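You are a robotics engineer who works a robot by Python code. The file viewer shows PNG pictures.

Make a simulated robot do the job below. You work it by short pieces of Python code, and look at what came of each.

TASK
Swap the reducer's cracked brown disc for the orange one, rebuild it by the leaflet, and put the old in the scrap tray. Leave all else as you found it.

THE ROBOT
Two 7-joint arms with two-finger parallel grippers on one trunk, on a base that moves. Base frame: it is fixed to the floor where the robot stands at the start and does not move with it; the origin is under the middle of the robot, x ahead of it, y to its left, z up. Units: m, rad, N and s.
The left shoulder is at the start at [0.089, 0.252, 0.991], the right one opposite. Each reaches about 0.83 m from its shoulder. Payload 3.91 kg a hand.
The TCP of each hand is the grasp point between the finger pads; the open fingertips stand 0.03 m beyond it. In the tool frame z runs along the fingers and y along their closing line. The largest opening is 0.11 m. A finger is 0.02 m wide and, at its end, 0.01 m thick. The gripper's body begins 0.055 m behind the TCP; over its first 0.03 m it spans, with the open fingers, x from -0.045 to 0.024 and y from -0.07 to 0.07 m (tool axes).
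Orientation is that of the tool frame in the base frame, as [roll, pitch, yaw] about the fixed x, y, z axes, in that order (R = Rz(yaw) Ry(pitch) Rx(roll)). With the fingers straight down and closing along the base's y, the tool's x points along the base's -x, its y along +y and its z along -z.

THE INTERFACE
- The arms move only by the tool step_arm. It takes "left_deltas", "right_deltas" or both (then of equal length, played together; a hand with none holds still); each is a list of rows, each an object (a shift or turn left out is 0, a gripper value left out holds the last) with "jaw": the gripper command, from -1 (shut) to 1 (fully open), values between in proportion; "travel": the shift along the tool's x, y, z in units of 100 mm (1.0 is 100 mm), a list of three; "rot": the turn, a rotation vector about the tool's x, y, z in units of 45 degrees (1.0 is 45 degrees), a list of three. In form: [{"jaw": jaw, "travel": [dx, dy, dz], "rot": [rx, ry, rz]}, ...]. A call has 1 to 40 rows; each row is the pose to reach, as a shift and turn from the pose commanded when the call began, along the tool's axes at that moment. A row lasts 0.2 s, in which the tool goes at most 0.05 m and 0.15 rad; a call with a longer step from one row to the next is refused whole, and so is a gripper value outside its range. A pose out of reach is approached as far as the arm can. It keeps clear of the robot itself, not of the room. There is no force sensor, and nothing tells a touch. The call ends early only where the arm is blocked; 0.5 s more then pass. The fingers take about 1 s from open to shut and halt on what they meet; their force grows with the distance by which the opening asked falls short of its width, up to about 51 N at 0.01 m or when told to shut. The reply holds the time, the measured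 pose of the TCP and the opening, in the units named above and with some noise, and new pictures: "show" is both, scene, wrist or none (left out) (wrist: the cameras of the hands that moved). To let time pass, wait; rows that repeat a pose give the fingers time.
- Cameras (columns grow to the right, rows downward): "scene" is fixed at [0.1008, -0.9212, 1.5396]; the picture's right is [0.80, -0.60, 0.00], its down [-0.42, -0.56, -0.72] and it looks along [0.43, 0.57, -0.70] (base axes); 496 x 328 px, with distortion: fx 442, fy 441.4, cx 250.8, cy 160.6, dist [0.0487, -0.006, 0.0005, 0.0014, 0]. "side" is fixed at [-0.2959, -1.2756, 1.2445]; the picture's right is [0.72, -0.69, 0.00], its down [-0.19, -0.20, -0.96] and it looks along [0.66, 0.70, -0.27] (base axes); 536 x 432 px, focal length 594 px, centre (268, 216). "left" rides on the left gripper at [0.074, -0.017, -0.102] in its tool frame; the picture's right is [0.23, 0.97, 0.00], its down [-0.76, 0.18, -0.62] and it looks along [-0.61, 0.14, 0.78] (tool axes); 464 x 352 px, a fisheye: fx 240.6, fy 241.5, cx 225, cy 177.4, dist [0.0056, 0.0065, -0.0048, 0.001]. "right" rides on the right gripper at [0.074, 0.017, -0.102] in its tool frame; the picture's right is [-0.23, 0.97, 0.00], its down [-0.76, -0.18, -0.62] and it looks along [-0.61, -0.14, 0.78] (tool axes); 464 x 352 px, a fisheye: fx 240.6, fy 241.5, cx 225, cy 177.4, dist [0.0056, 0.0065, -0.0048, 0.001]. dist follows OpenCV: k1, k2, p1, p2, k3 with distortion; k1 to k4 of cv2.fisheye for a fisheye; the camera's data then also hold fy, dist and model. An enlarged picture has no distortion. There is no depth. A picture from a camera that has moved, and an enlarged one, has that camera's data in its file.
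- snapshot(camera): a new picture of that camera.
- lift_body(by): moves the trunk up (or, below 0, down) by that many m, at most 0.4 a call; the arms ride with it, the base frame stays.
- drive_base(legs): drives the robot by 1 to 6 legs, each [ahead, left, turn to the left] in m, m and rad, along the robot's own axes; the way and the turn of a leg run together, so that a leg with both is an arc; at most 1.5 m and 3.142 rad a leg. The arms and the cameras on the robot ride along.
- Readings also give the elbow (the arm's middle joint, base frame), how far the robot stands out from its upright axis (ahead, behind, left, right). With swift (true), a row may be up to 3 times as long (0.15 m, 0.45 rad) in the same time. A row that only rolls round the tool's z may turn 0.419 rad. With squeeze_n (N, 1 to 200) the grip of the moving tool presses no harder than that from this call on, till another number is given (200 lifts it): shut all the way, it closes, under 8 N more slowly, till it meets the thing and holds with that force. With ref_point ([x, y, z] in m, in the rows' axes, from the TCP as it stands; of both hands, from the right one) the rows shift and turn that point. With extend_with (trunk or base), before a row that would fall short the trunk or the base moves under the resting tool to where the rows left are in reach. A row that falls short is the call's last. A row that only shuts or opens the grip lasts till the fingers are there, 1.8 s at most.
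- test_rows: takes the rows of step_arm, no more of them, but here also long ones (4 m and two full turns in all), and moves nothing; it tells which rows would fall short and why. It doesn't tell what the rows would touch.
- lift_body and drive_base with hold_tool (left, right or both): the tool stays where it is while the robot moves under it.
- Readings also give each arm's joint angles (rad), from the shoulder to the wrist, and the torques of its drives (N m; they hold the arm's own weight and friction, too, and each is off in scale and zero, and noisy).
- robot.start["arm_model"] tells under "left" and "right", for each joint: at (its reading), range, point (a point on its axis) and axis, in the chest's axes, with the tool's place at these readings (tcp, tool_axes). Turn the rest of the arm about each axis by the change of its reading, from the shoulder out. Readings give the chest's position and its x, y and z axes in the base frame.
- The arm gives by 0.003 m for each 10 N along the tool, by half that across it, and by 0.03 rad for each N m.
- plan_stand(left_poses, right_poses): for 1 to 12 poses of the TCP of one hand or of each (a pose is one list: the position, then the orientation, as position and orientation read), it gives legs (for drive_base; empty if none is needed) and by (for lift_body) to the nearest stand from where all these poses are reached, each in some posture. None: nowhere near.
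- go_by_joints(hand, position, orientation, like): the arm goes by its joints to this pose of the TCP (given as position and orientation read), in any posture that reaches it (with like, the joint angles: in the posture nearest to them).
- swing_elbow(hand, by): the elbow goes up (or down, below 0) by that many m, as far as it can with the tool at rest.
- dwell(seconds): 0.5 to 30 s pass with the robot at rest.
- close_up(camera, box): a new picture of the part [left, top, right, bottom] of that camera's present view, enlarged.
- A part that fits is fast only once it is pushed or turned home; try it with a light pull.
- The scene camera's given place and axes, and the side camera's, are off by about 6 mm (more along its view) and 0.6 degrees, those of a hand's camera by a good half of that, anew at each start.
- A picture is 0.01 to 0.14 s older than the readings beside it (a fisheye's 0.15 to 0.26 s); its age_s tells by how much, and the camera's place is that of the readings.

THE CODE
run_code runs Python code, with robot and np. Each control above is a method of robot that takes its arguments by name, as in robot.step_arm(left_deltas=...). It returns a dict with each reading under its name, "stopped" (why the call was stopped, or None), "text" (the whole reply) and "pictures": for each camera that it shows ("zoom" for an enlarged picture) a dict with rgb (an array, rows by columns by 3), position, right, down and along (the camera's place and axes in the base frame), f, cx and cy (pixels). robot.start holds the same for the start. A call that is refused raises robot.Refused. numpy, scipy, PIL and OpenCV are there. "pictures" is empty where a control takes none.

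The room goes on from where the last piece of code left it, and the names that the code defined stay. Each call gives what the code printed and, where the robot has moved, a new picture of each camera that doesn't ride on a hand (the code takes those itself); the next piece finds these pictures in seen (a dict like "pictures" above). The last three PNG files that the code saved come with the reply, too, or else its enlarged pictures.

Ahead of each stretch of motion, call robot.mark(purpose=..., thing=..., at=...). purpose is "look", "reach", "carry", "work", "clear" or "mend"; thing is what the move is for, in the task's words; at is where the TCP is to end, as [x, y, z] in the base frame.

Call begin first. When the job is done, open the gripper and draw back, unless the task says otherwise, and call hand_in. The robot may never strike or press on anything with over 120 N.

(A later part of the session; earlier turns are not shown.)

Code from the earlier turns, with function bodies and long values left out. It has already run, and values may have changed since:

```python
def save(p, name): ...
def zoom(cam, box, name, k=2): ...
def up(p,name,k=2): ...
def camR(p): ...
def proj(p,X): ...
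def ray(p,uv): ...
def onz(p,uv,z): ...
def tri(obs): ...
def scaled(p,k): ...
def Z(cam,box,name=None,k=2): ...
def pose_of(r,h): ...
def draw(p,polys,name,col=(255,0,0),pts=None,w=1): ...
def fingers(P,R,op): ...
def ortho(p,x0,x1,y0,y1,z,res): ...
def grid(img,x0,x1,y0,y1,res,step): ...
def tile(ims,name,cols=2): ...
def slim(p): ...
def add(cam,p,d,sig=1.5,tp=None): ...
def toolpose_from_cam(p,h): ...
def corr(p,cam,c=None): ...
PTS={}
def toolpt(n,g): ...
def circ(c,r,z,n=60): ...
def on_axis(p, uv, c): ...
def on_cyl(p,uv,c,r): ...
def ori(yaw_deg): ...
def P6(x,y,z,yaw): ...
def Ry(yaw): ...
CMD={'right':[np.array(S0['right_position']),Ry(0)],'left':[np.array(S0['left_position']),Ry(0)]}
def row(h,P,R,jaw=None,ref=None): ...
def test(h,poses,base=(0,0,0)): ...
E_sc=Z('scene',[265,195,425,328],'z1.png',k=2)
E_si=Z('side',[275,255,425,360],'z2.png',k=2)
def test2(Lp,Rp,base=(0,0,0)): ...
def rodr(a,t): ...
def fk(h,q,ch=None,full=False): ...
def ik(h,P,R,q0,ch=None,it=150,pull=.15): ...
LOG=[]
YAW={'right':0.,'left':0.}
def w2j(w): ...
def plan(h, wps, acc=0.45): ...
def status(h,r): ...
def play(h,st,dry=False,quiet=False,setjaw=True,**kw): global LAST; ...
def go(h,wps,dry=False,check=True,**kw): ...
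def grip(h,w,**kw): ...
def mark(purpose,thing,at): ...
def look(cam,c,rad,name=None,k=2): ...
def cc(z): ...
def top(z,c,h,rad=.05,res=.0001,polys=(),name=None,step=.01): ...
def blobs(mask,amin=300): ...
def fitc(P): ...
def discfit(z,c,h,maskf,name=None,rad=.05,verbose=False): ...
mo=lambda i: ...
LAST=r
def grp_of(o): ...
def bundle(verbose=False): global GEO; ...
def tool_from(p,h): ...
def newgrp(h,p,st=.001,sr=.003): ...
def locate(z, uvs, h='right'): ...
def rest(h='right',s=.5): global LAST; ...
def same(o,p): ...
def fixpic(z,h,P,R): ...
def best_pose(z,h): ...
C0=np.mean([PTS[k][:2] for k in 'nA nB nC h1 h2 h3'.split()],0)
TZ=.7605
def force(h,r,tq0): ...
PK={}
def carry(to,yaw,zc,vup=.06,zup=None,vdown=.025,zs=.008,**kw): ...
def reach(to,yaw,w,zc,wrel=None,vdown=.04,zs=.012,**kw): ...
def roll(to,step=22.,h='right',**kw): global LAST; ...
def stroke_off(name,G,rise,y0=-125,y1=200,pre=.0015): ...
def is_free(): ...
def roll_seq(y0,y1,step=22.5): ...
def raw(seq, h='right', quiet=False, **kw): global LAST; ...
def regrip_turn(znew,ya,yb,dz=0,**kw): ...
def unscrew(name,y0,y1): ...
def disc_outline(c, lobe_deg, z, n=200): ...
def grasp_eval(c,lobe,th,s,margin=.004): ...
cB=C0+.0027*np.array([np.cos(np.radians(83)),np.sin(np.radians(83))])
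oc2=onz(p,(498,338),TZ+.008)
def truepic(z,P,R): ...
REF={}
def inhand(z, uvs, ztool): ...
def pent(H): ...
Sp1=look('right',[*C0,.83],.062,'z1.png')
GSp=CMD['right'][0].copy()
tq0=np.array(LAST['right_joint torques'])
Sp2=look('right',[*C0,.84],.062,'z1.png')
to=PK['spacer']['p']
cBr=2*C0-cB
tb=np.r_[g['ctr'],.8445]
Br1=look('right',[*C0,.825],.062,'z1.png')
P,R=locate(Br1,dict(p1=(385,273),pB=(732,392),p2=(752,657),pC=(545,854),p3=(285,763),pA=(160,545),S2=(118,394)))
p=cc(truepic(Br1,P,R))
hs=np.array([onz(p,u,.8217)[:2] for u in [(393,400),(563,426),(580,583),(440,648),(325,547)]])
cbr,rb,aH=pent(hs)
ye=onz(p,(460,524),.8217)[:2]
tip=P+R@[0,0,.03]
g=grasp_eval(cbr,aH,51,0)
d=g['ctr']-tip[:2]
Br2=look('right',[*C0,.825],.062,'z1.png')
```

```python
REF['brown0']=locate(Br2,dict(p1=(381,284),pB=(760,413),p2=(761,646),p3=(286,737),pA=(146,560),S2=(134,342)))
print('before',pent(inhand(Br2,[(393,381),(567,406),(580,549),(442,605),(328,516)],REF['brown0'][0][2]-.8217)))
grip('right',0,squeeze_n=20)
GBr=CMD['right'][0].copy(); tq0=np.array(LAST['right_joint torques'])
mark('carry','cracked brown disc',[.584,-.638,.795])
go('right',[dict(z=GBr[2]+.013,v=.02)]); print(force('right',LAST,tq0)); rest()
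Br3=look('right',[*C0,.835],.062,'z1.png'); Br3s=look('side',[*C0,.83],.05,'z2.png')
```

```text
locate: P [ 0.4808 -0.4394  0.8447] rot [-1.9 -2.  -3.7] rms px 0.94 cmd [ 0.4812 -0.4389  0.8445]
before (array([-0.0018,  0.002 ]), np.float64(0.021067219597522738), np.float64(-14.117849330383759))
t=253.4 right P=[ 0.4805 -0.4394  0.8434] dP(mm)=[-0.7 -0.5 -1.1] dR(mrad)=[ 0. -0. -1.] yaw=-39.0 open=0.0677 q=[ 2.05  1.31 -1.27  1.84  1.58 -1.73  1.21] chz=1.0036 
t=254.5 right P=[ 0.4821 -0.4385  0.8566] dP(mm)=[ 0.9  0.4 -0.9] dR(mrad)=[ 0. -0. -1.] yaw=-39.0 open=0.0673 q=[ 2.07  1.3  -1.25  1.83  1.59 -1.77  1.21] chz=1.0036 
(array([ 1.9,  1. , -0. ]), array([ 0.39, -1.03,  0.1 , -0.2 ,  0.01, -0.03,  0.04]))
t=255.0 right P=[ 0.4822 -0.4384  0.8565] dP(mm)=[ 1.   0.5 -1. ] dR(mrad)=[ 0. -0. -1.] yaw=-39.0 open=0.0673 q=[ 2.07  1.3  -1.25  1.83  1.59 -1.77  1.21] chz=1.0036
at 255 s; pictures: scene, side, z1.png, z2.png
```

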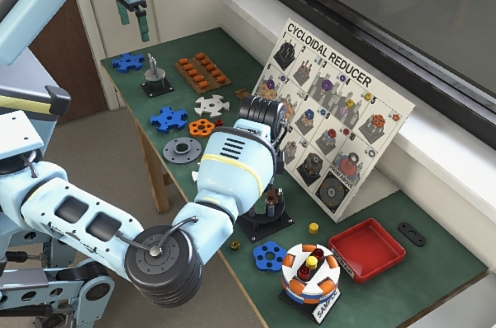

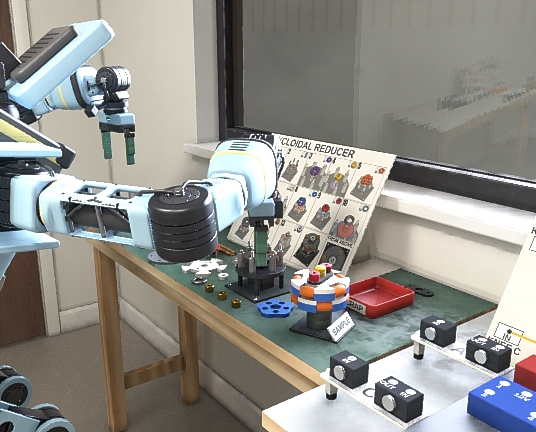

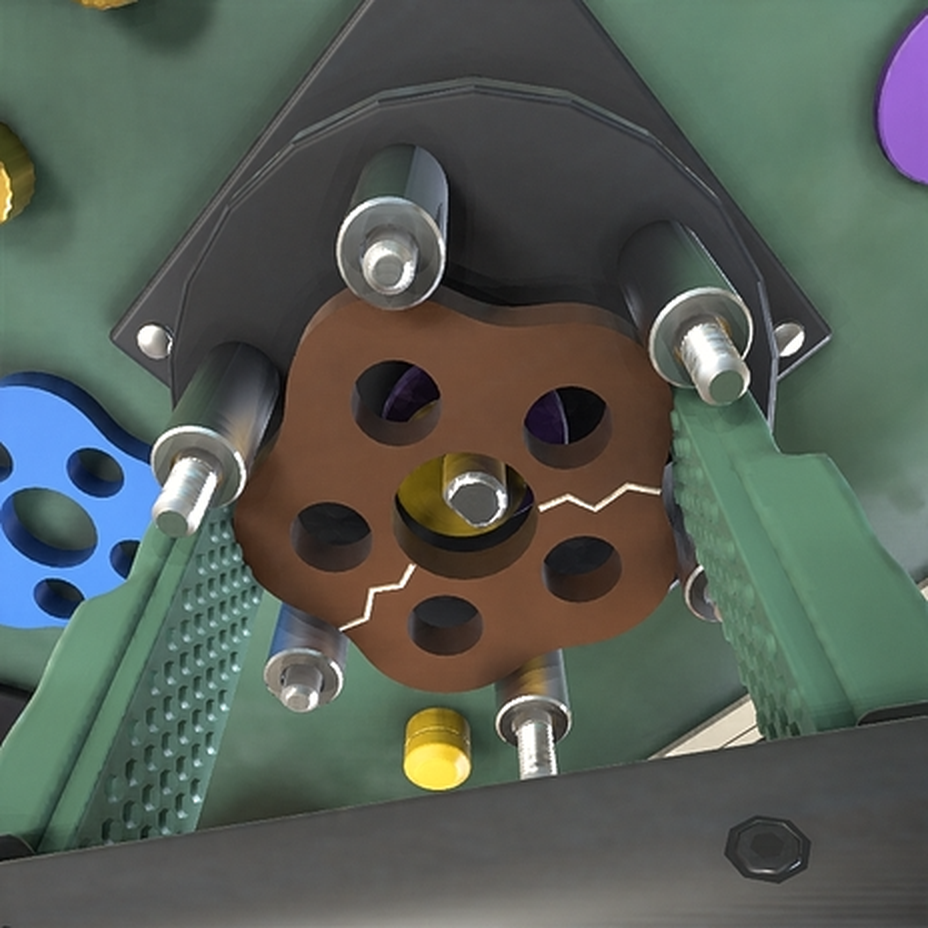

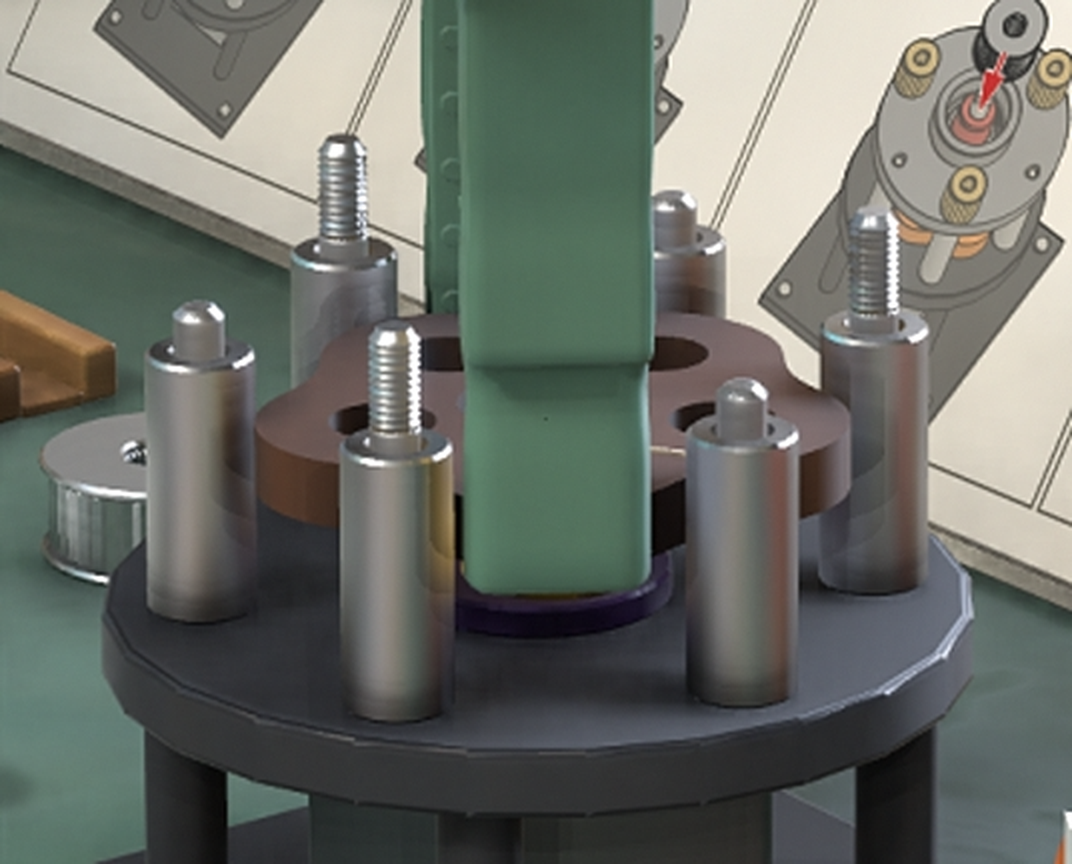

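```python
REF['brown1']=locate(Br3,dict(p1=(387,269),pB=(726,385),p3=(296,697),pA=(173,522),S2=(153,341)))
print('in hand',pent(inhand(Br3,[(396,403),(567,427),(581,569),(446,625),(331,537)],.023)))
a=corr(E_sc,'scene'); b=corr(E_si,'side')
print('floor corner',tri([(a,(622,152)),(b,(711,297))]))
rim=np.array([onz(a,u,.7865)[:2] for u in [(575,400),(786,276),(622,119),(424,226)]]); print(rim,rim.mean(0))
to=np.array([.587,-.640,.80]); 
st=plan('right',[dict(z=.885,v=.04,r=.002),dict(z=.903,v=.1,r=.008),dict(p=[.56,-.56,.903],r=.04),dict(p=[to[0],to[1],.85],r=.025),dict(z=to[2],v=.1)])
play('right',st,dry=True)
```

```text
locate: P [ 0.4815 -0.4387  0.8576] rot [ 0.4 -1.8 -0.9] rms px 1.42 cmd [ 0.4812 -0.4389  0.8575]
in hand (array([-0.0019,  0.0014]), np.float64(0.021038432013072133), np.float64(-14.359194805204192))
floor corner (array([ 0.6535, -0.6024,  0.7614]), [np.float64(2.5), np.float64(2.5)])
[[ 0.5313 -0.6851]
 [ 0.6425 -0.6985]
 [ 0.651  -0.6022]
 [ 0.5426 -0.5898]] [ 0.5919 -0.6439]
dry 14 every row is in reach
at 255 s; pictures: scene, side
```

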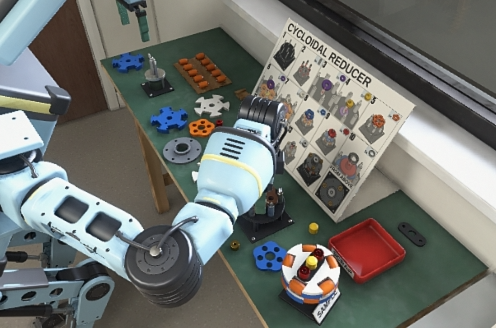

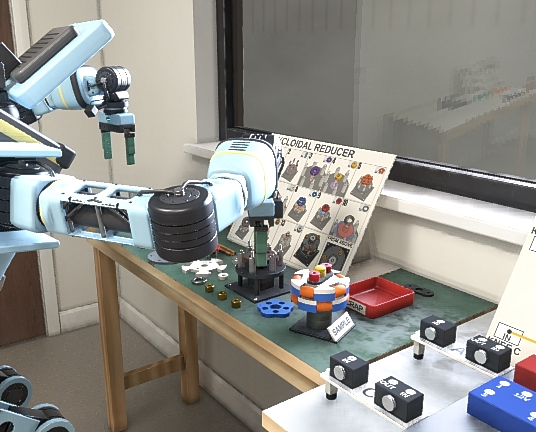

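```python
to=np.array([.588,-.642,.7965]); mark('carry','cracked brown disc',[.588,-.642,.794])
go('right',[dict(z=.887,v=.04,r=.002),dict(z=.903,v=.1,r=.008),dict(p=[.56,-.56,.903],yaw=-47,r=.04),dict(p=[to[0],to[1],.85],yaw=-55,r=.025),dict(z=.805,v=.1,r=.002),dict(z=to[2],v=.03)]); rest()
print(LAST['right_joint torques'])
Br4=look('right',[*to[:2],.772],.075,'z1.png'); look('scene',[*to[:2],.775],.08,'z2.png'); Y1c=look('scene',[*C0,.825],.05,'z3.png')
```

```text
t=258.4 right P=[ 0.5889 -0.6418  0.7966] dP(mm)=[0.9 0.2 0.1] dR(mrad)=[-3.  1.  2.] yaw=-55.0 open=0.0673 q=[ 2.1   0.92 -1.28  0.55  1.35 -1.63  0.57] chz=1.0017 
t=258.9 right P=[ 0.589  -0.6417  0.7969] dP(mm)=[1.  0.3 0.4] dR(mrad)=[-3.  1.  2.] yaw=-55.0 open=0.0673 q=[ 2.1   0.92 -1.28  0.55  1.35 -1.63  0.57] chz=1.0017 
[13.75, 2.58, 4.51, 1.61, 0.15, -0.14, -0.08]
at 259 s; pictures: scene, side, z1.png, z2.png, z3.png
```

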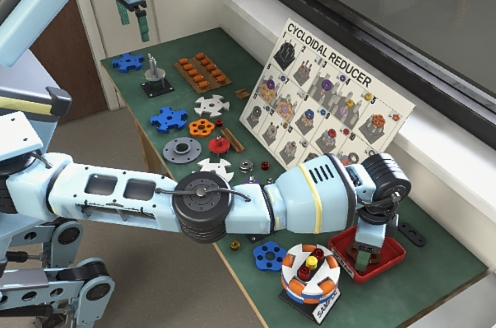

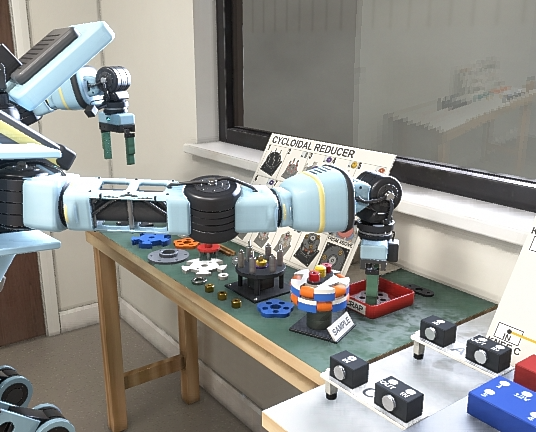

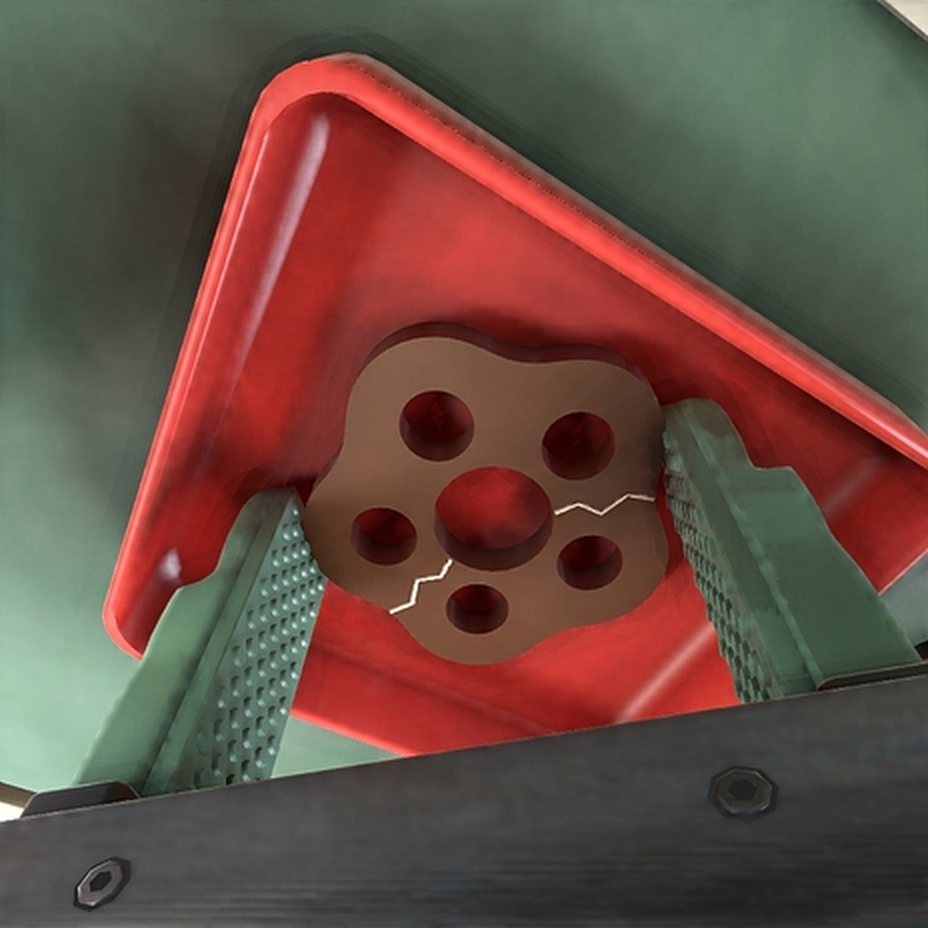

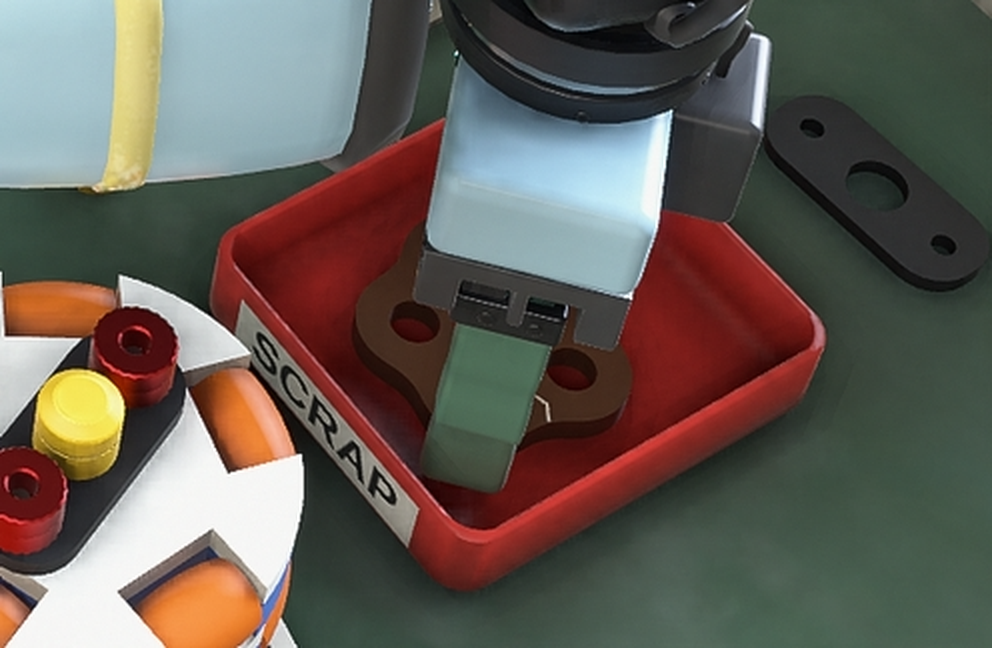

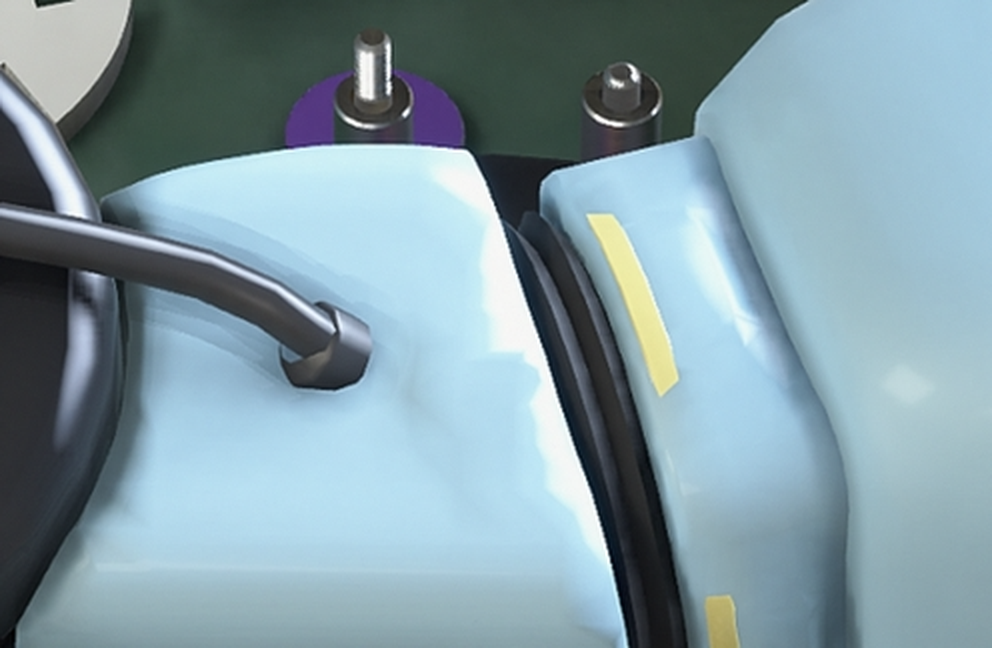

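```python
print('in hand',pent(inhand(Br4,[(437,426),(578,446),(590,562),(477,609),(384,536)],.023)))
tq0=np.array(LAST['right_joint torques'])
go('right',[dict(z=.7935,v=.015)]); print(force('right',LAST,tq0))
mark('clear','cracked brown disc',CMD['right'][0]+[0,0,.05])
grip('right',.075,quiet=True)
# orange: same pose in the hand as the brown disc had
yawO=-98+90+4.0
cO=np.array([.5412,-.1013]); off=Ry(yawO)@np.array([-.0018,.0018,0]); tO=np.r_[cO-off[:2],.7915]; print(tO)
mark('reach','orange disc',tO)
go('right',[dict(z=.86,v=.15,r=.02),dict(p=[.565,-.56,.905],yaw=-45,r=.04),dict(p=[.54,-.25,.905],yaw=-12,r=.06),dict(p=[tO[0],tO[1],.875],yaw=yawO,w=.078,r=.02),dict(z=.835,v=.12)]); rest()
print(LAST['right_elbow'])
Or1=look('right',[*cO,.768],.062,'z1.png'); Y1c=look('scene',[*C0,.825],.05,'z2.png'); look('scene',[.59,-.644,.77],.08,'z3.png');
```

```text
in hand (array([-0.002 ,  0.0015]), np.float64(0.02103031413810347), np.float64(-14.288537493563206))
t=259.6 right P=[ 0.5873 -0.6423  0.7937] dP(mm)=[-0.7 -0.3  0.2] dR(mrad)=[-3.  0.  2.] yaw=-55.0 open=0.0673 q=[ 2.1   0.92 -1.28  0.54  1.35 -1.62  0.57] chz=1.0017 
(array([-0. , -0.4, -2.1]), array([-1.11,  0.18, -0.06, -0.34,  0.12,  0.06, -0.05]))
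[ 0.5393 -0.103   0.7915]
t=264.5 right P=[ 0.5394 -0.1022  0.8358] dP(mm)=[0.1 0.8 0.8] dR(mrad)=[ 1. -1. -3.] yaw=-4.0 open=0.0785 q=[ 2.17  0.46 -1.41  1.67  1.55 -1.71  1.27] chz=1.0022 
t=265.0 right P=[ 0.5394 -0.1024  0.8359] dP(mm)=[0.1 0.6 0.9] dR(mrad)=[ 1. -1. -3.] yaw=-4.0 open=0.0785 q=[ 2.17  0.46 -1.41  1.67  1.55 -1.71  1.27] chz=1.0022 
[0.4018, -0.3719, 0.9831]
at 265 s; pictures: scene, side, z1.png, z2.png, z3.png
```

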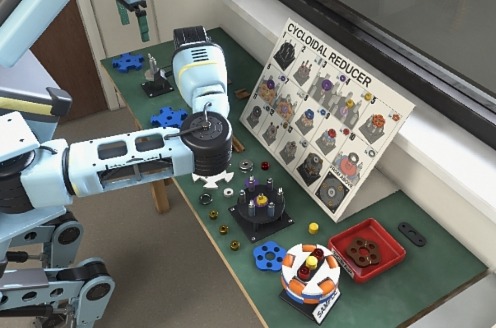

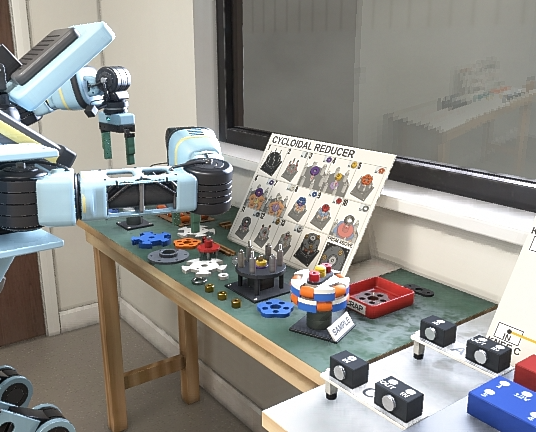

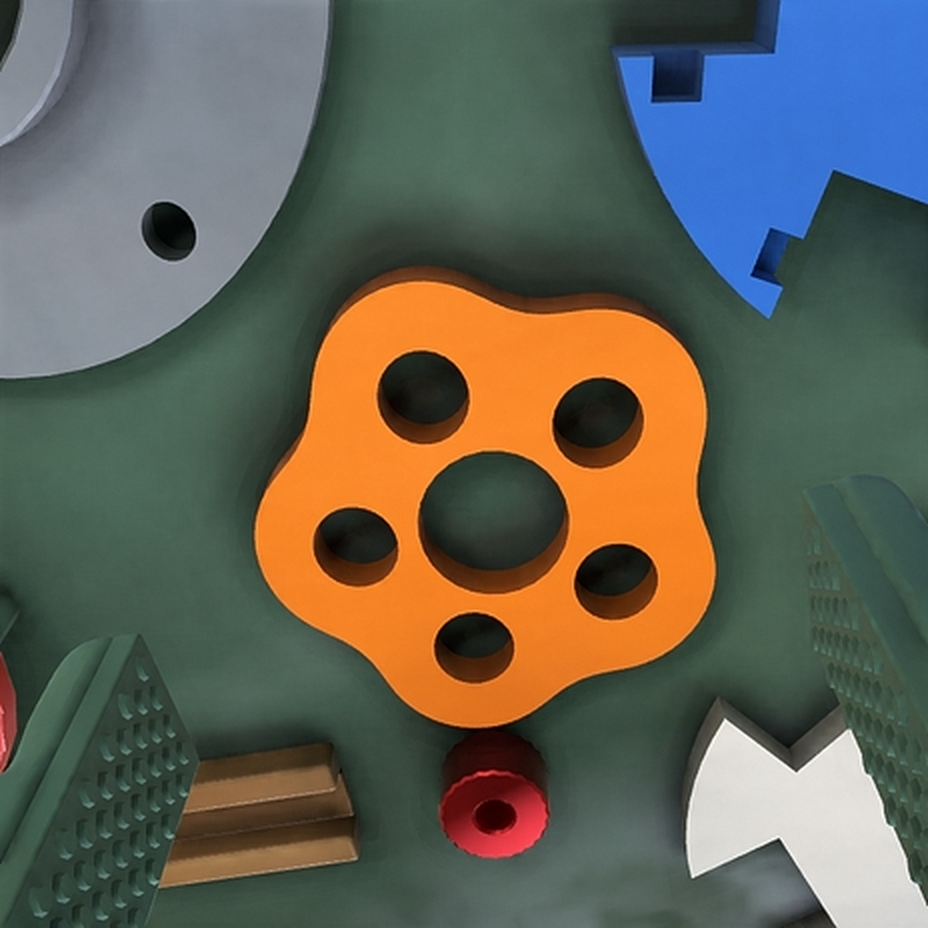

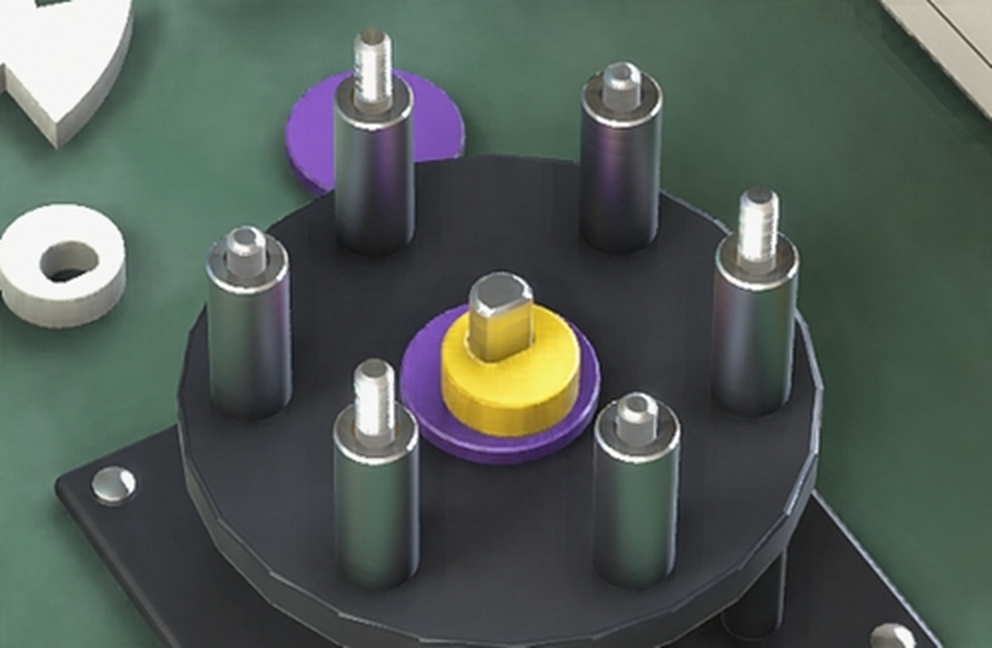

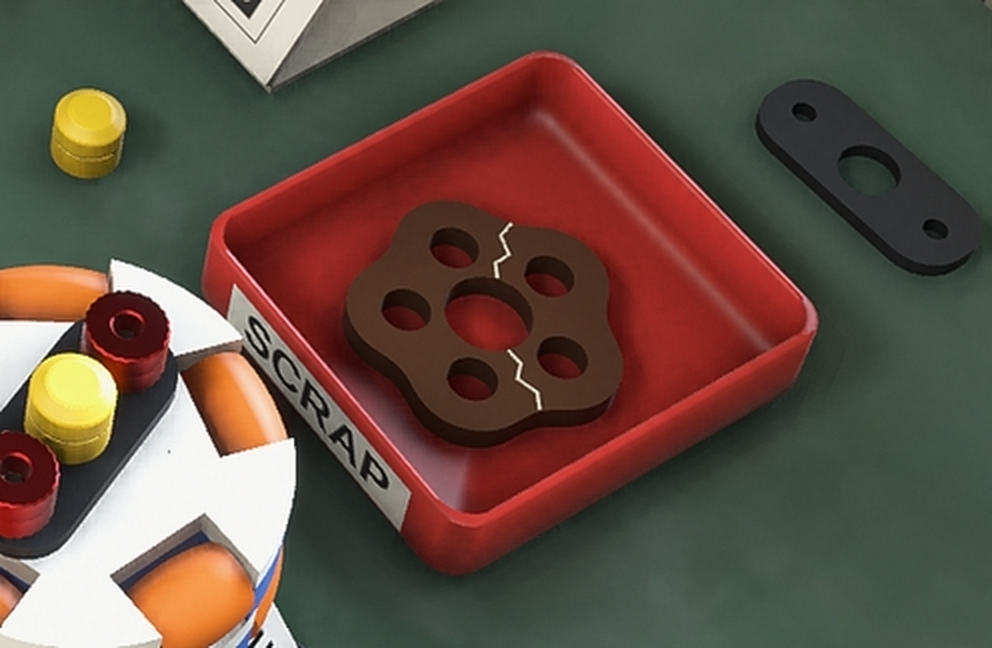

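```python
from scipy.optimize import brentq
def disc_in_tool(z,uvs,r=.02103):
    zt=brentq(lambda t:pent(inhand(z,uvs,t))[1]-r,0.0,.12); c,_,a=pent(inhand(z,uvs,zt)); return np.r_[c,zt],a
c,a=disc_in_tool(Or1,[(423,397),(598,422),(616,581),(474,648),(356,547)]); print(c,a)
R=Ry(YAW['right']); cw=CMD['right'][0]+R@c; print('world by cmd',cw)
yawO=YAW['right']-(a-(-14.2)); print(yawO)   # tool angles run opposite to the base's
off=Ry(yawO)@np.array([-.0019,.0016,0]); tO=np.r_[cw[:2]-off[:2],.7915]; print(tO)
mark('reach','orange disc',tO)
go('right',[dict(p=[tO[0],tO[1],.805],yaw=yawO,v=.08,r=.002),dict(z=tO[2],v=.03)]); rest()
Or2=look('right',[*cO,.768],.062,'z1.png')
```

```text
[-0.0023  0.0016  0.0673] -14.763131779515899
world by cmd [ 0.5416 -0.1015  0.7677]
-3.436868220484101
[ 0.5396 -0.103   0.7915]
t=266.5 right P=[ 0.5386 -0.1039  0.7917] dP(mm)=[-1.  -0.9  0.2] dR(mrad)=[ 1. -0. -4.] yaw=-3.4 open=0.0785 q=[ 2.09  0.47 -1.45  1.67  1.48 -1.64  1.25] chz=1.0057 
t=267.0 right P=[ 0.5387 -0.1037  0.7916] dP(mm)=[-0.9 -0.7  0.1] dR(mrad)=[ 1. -0. -4.] yaw=-3.4 open=0.0785 q=[ 2.09  0.47 -1.45  1.67  1.48 -1.65  1.25] chz=1.0053
at 267 s; pictures: scene, side, z1.png
```

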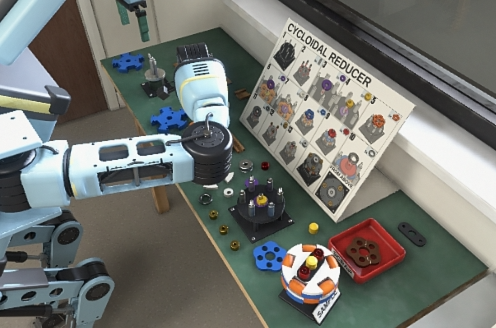

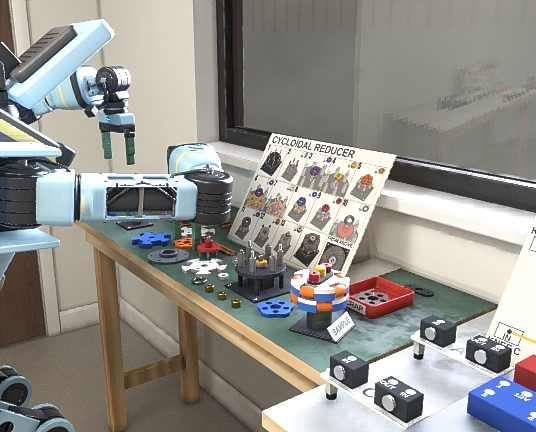

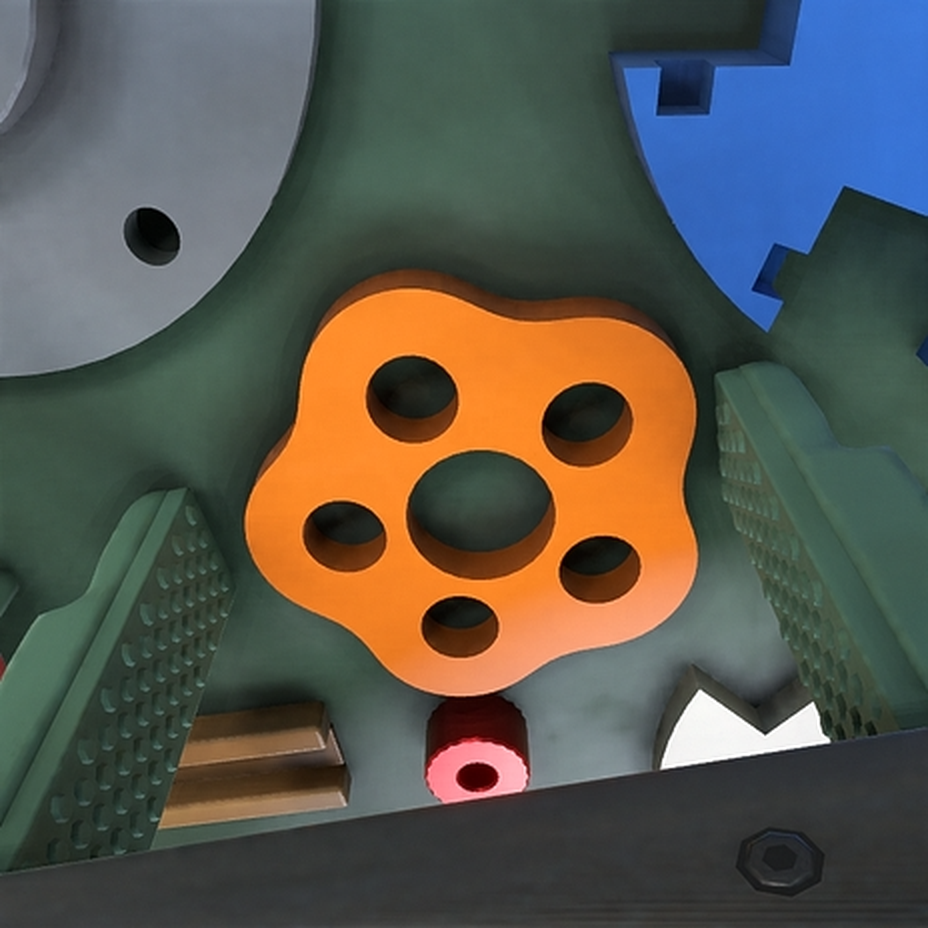

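```python
print(disc_in_tool(Or2,[(412,398),(587,424),(600,569),(460,627),(345,536)]))
grip('right',0,squeeze_n=20)
mark('carry','orange disc',[*GBr[:2],.8445])
go('right',[dict(z=.86,v=.12,r=.02),dict(p=[.525,-.20,.905],yaw=-12,r=.04),dict(p=[GBr[0],GBr[1],.905],yaw=-39,r=.008),dict(z=.892,v=.05)]); rest()
Or3=look('right',[*C0,.86],.068,'z1.png'); Or3s=look('side',[*C0,.845],.05,'z2.png')
```

```text
(array([-0.0017,  0.0032,  0.0236]), np.float64(-14.18570700911591))
t=267.9 right P=[ 0.5388 -0.1037  0.7916] dP(mm)=[-0.8 -0.7  0.1] dR(mrad)=[ 1. -0. -4.] yaw=-3.4 open=0.0675 q=[ 2.09  0.47 -1.45  1.67  1.48 -1.64  1.25] chz=1.0053 
t=271.2 right P=[ 0.4808 -0.44    0.8936] dP(mm)=[-0.4 -1.1  1.6] dR(mrad)=[5. 1. 2.] yaw=-39.0 open=0.0125 q=[ 2.2   1.29 -1.31  1.8   1.64 -1.83  1.21] chz=1.0066 
t=272.0 right P=[ 0.4811 -0.4401  0.8935] dP(mm)=[-0.1 -1.2  1.5] dR(mrad)=[5. 1. 2.] yaw=-39.0 open=0.0 q=[ 2.2   1.28 -1.31  1.8   1.64 -1.83  1.21] chz=1.0066
at 272 s; pictures: scene, side, z1.png, z2.png
```

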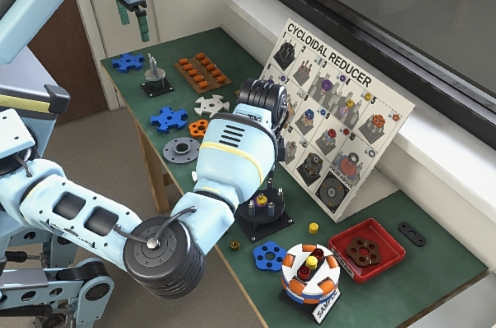

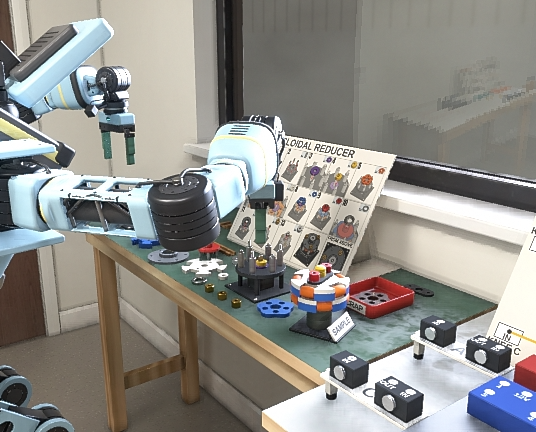

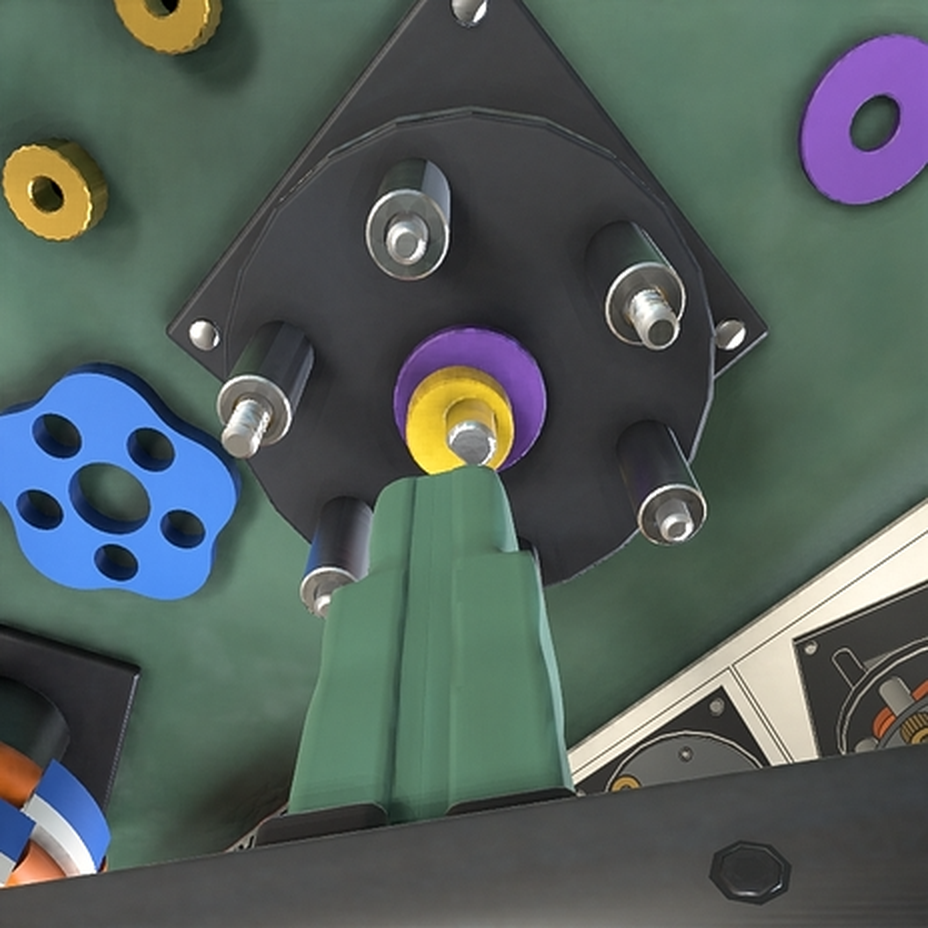

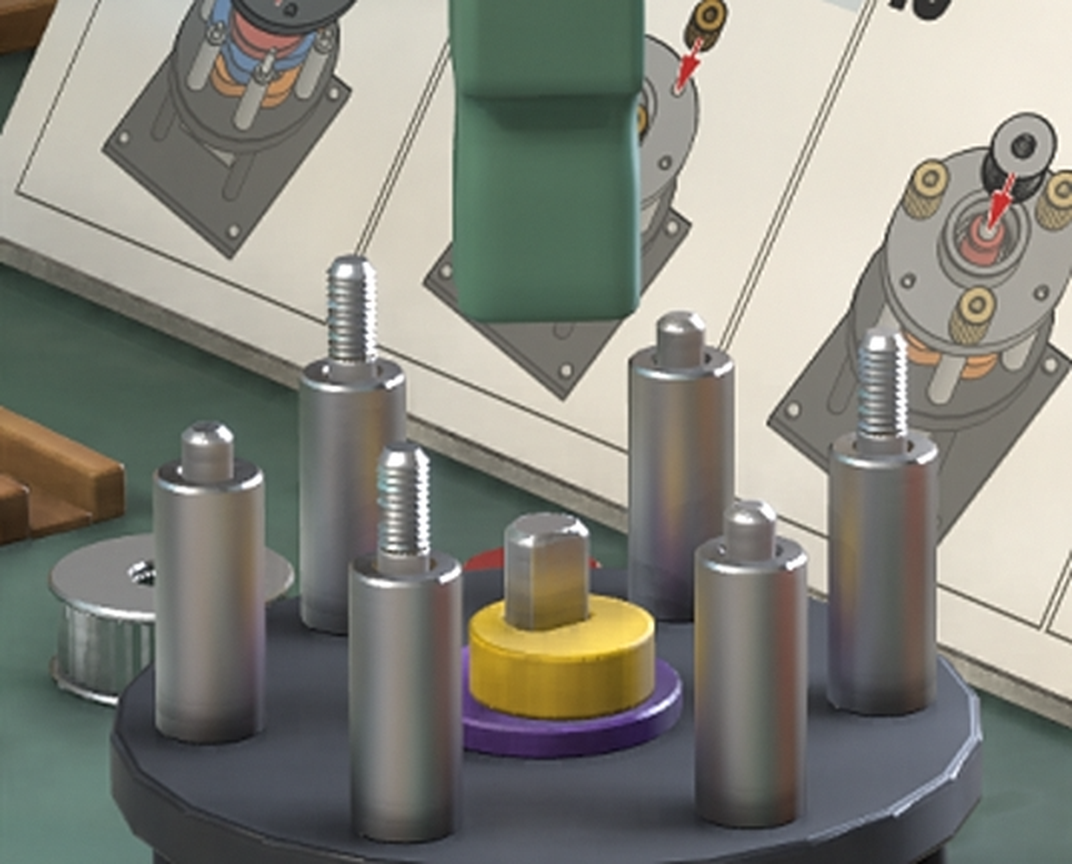

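```python
L1=look('scene',[.54,-.13,.768],.11,'z1.png'); L2=look('left',[.54,-.12,.768],.11,'z2.png'); up(robot.snapshot(camera='right')['pictures']['right'],'z3.png')
```

```text
at 272 s; pictures: z1.png, z2.png, z3.png
```

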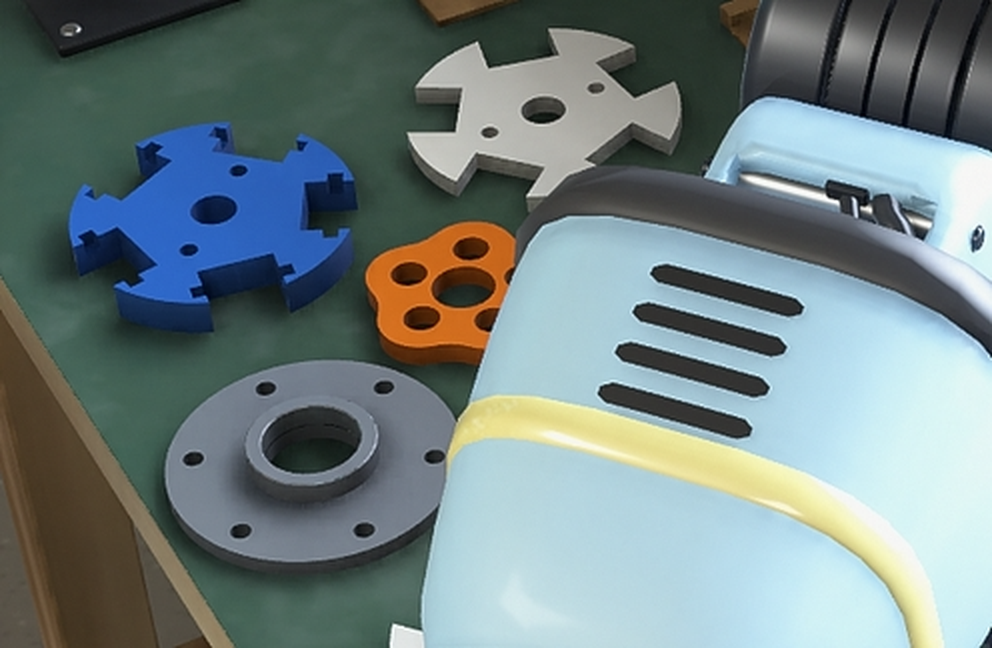

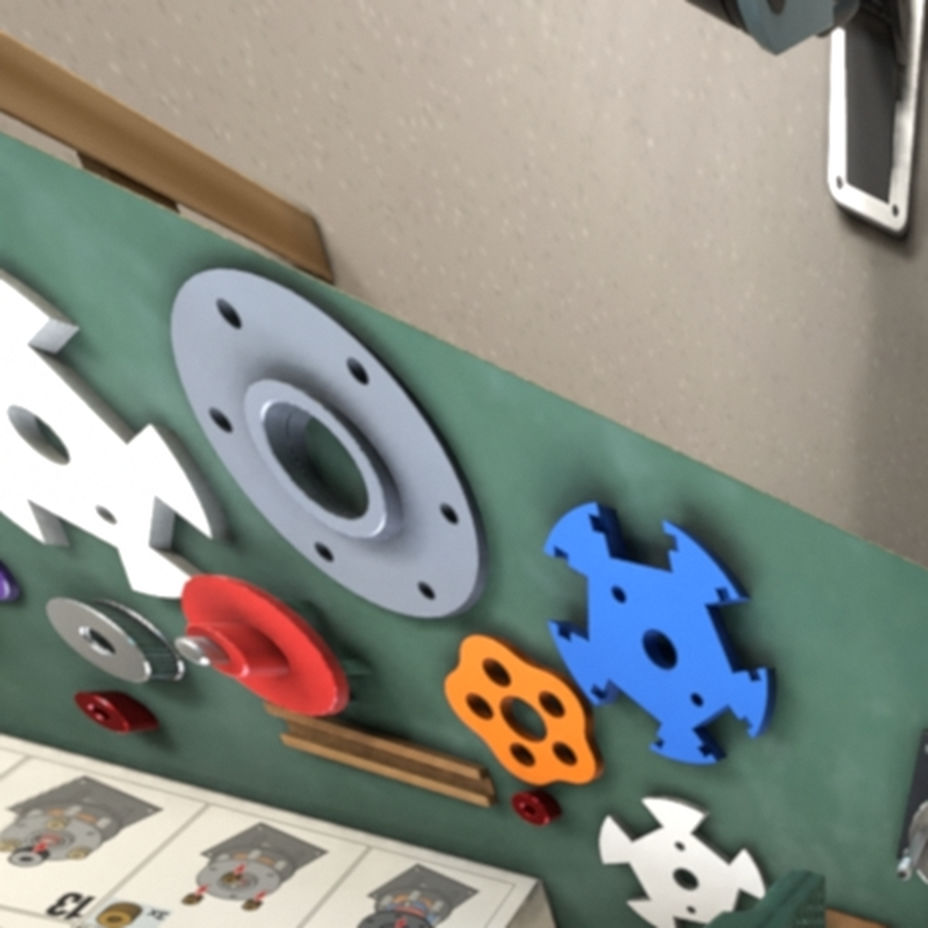

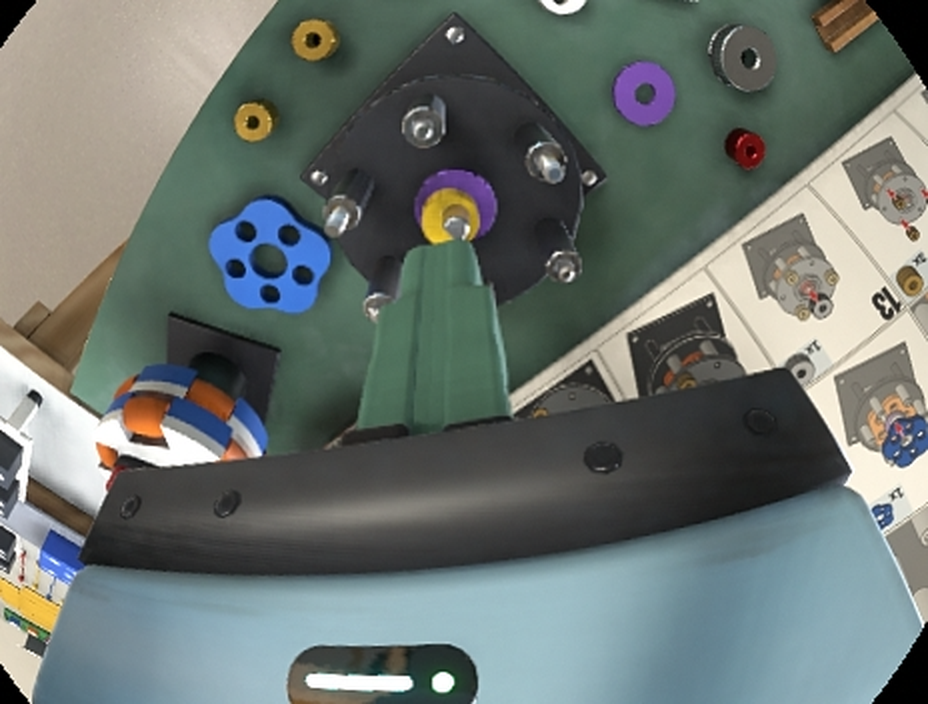

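```python
p=cc(L1); c=onz(p,(464,287),.7685); print(c, 'was',oc2)
for u in [(471,247),(409,273),(422,318)]:
    v=onz(p,u,.7685)-c; print(np.linalg.norm(v),np.degrees(np.arctan2(v[1],v[0])))
print('blue1',onz(p,(213,209),PTS['b1'][2]),PTS['b1'],'white2',onz(p,(543,110),PTS['w2'][2]),PTS['w2'])
H=np.array([onz(p,u,TZ+.006)[:2] for u in [(266,388),(384,387),(435,457),(364,530),(240,531),(193,458)]]); cv,rv=fitc(H); print('cover',cv,rv,np.degrees(np.arctan2(*(H-cv).T[::-1])))
p=cc(L2); print('red nut',onz(p,(530,808),PTS['r1'][2]),PTS['r1'])
for l in LOG[-3:]: print(l['time_s'],l['right_position'],l['right_opening'],l['right_joint torques'])
print(LOG[-1]['text'])
```

```text
[ 0.5404 -0.104   0.7685] was [ 0.5412 -0.1013  0.7685]
0.021783522976746177 50.779454681450176
0.021358843567050857 121.20178106964899
0.020985681665290593 -166.2157098486841
blue1 [ 0.49   -0.0191  0.7744] [ 0.49   -0.0196  0.7744] white2 [ 0.6187 -0.0358  0.7677] [ 0.6189 -0.0353  0.7677]
cover [ 0.455  -0.1448] 0.0400720004929546 [  82.7425   22.8765  -37.6279  -97.1685 -157.4546  142.3369]
red nut [ 0.5884 -0.1149  0.7728] [ 0.5903 -0.1154  0.7728]
266.5 [0.5386, -0.1039, 0.7917] 0.0785 [14.48, 0.76, 10.03, 0.74, 0.11, -0.08, -0.07]
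267.9 [0.5388, -0.1037, 0.7916] 0.0675 [14.74, 1.26, 9.88, 0.93, 0.16, -0.12, -0.07]
271.2 [0.4808, -0.44, 0.8936] 0.0125 [8.83, 0.41, 9.52, -0.22, 0.0, -0.16, -0.06]
time_s: 271.2
left_position: [0.5194, 0.1701, 0.9722]
left_orientation: [-3.141, 0.002, -3.141]
left_opening: 0.11
left_joint angles: [2.489, 0.628, -1.463, 1.696, -1.297, 1.81, -2.026]
left_joint torques: [17.35, -3.11, 7.05, -2.51, -0.1, 0.05, 0.02]
left_elbow: [0.3637, 0.4212, 1.0823]
right_position: [0.4808, -0.44, 0.8936]
right_orientation: [3.139, -0.004, 2.463]
right_opening: 0.0125
right_joint angles: [2.203, 1.286, -1.312, 1.805, 1.637, -1.826, 1.208]
right_joint torques: [8.83, 0.41, 9.52, -0.22, 0.0, -0.16, -0.06]
right_elbow: [0.2088, -0.5637, 1.0034]
right joints allow a turn about the tool's z of: [1.745, -4.189]
trunk travel left (down, up): [-0.25, 0.264]
robot x, y, heading: [-0.0007, 0.0008, 0.0]
stands out: [0.569, 0.321, 0.492, 0.632]
chest position: [0.0731, 0.0002, 1.0066]
chest axes: [[0.8091, 0.0, -0.5877], [0.0, 1.0, 0.0], [0.5877, 0.0, 0.8091]]
at 272 s; pictures: none, as the robot has not moved
```

```python
cO=np.array([.5404,-.104]); yawO=-22.
off=Ry(yawO)@np.array([.003,0,0]); tO=np.r_[cO-off[:2],.7908]; print(tO)
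mark('mend','orange disc',tO)
go('right',[dict(p=[.49,-.41,.905],v=.15,r=.02,w=.02),dict(p=[.525,-.22,.895],yaw=-28,w=.07,r=.05),dict(p=[tO[0],tO[1],.87],yaw=yawO,w=.078,r=.02),dict(z=.82,v=.12)],squeeze_n=200); rest()
Or4=look('right',[*cO,.768],.062,'z1.png')
```

```text
[ 0.5432 -0.1051  0.7908]
t=274.9 right P=[ 0.544  -0.105   0.8183] dP(mm)=[ 0.8  0.1 -1.7] dR(mrad)=[ 1. -1.  1.] yaw=-22.0 open=0.0778 q=[ 2.17  0.48 -1.48  1.66  1.55 -1.64  1.56] chz=1.0045 
t=275.4 right P=[ 0.5439 -0.1052  0.8183] dP(mm)=[ 0.7 -0.1 -1.7] dR(mrad)=[ 1. -1.  1.] yaw=-22.0 open=0.0778 q=[ 2.17  0.48 -1.48  1.66  1.55 -1.64  1.56] chz=1.0045
at 275 s; pictures: scene, side, z1.png
```

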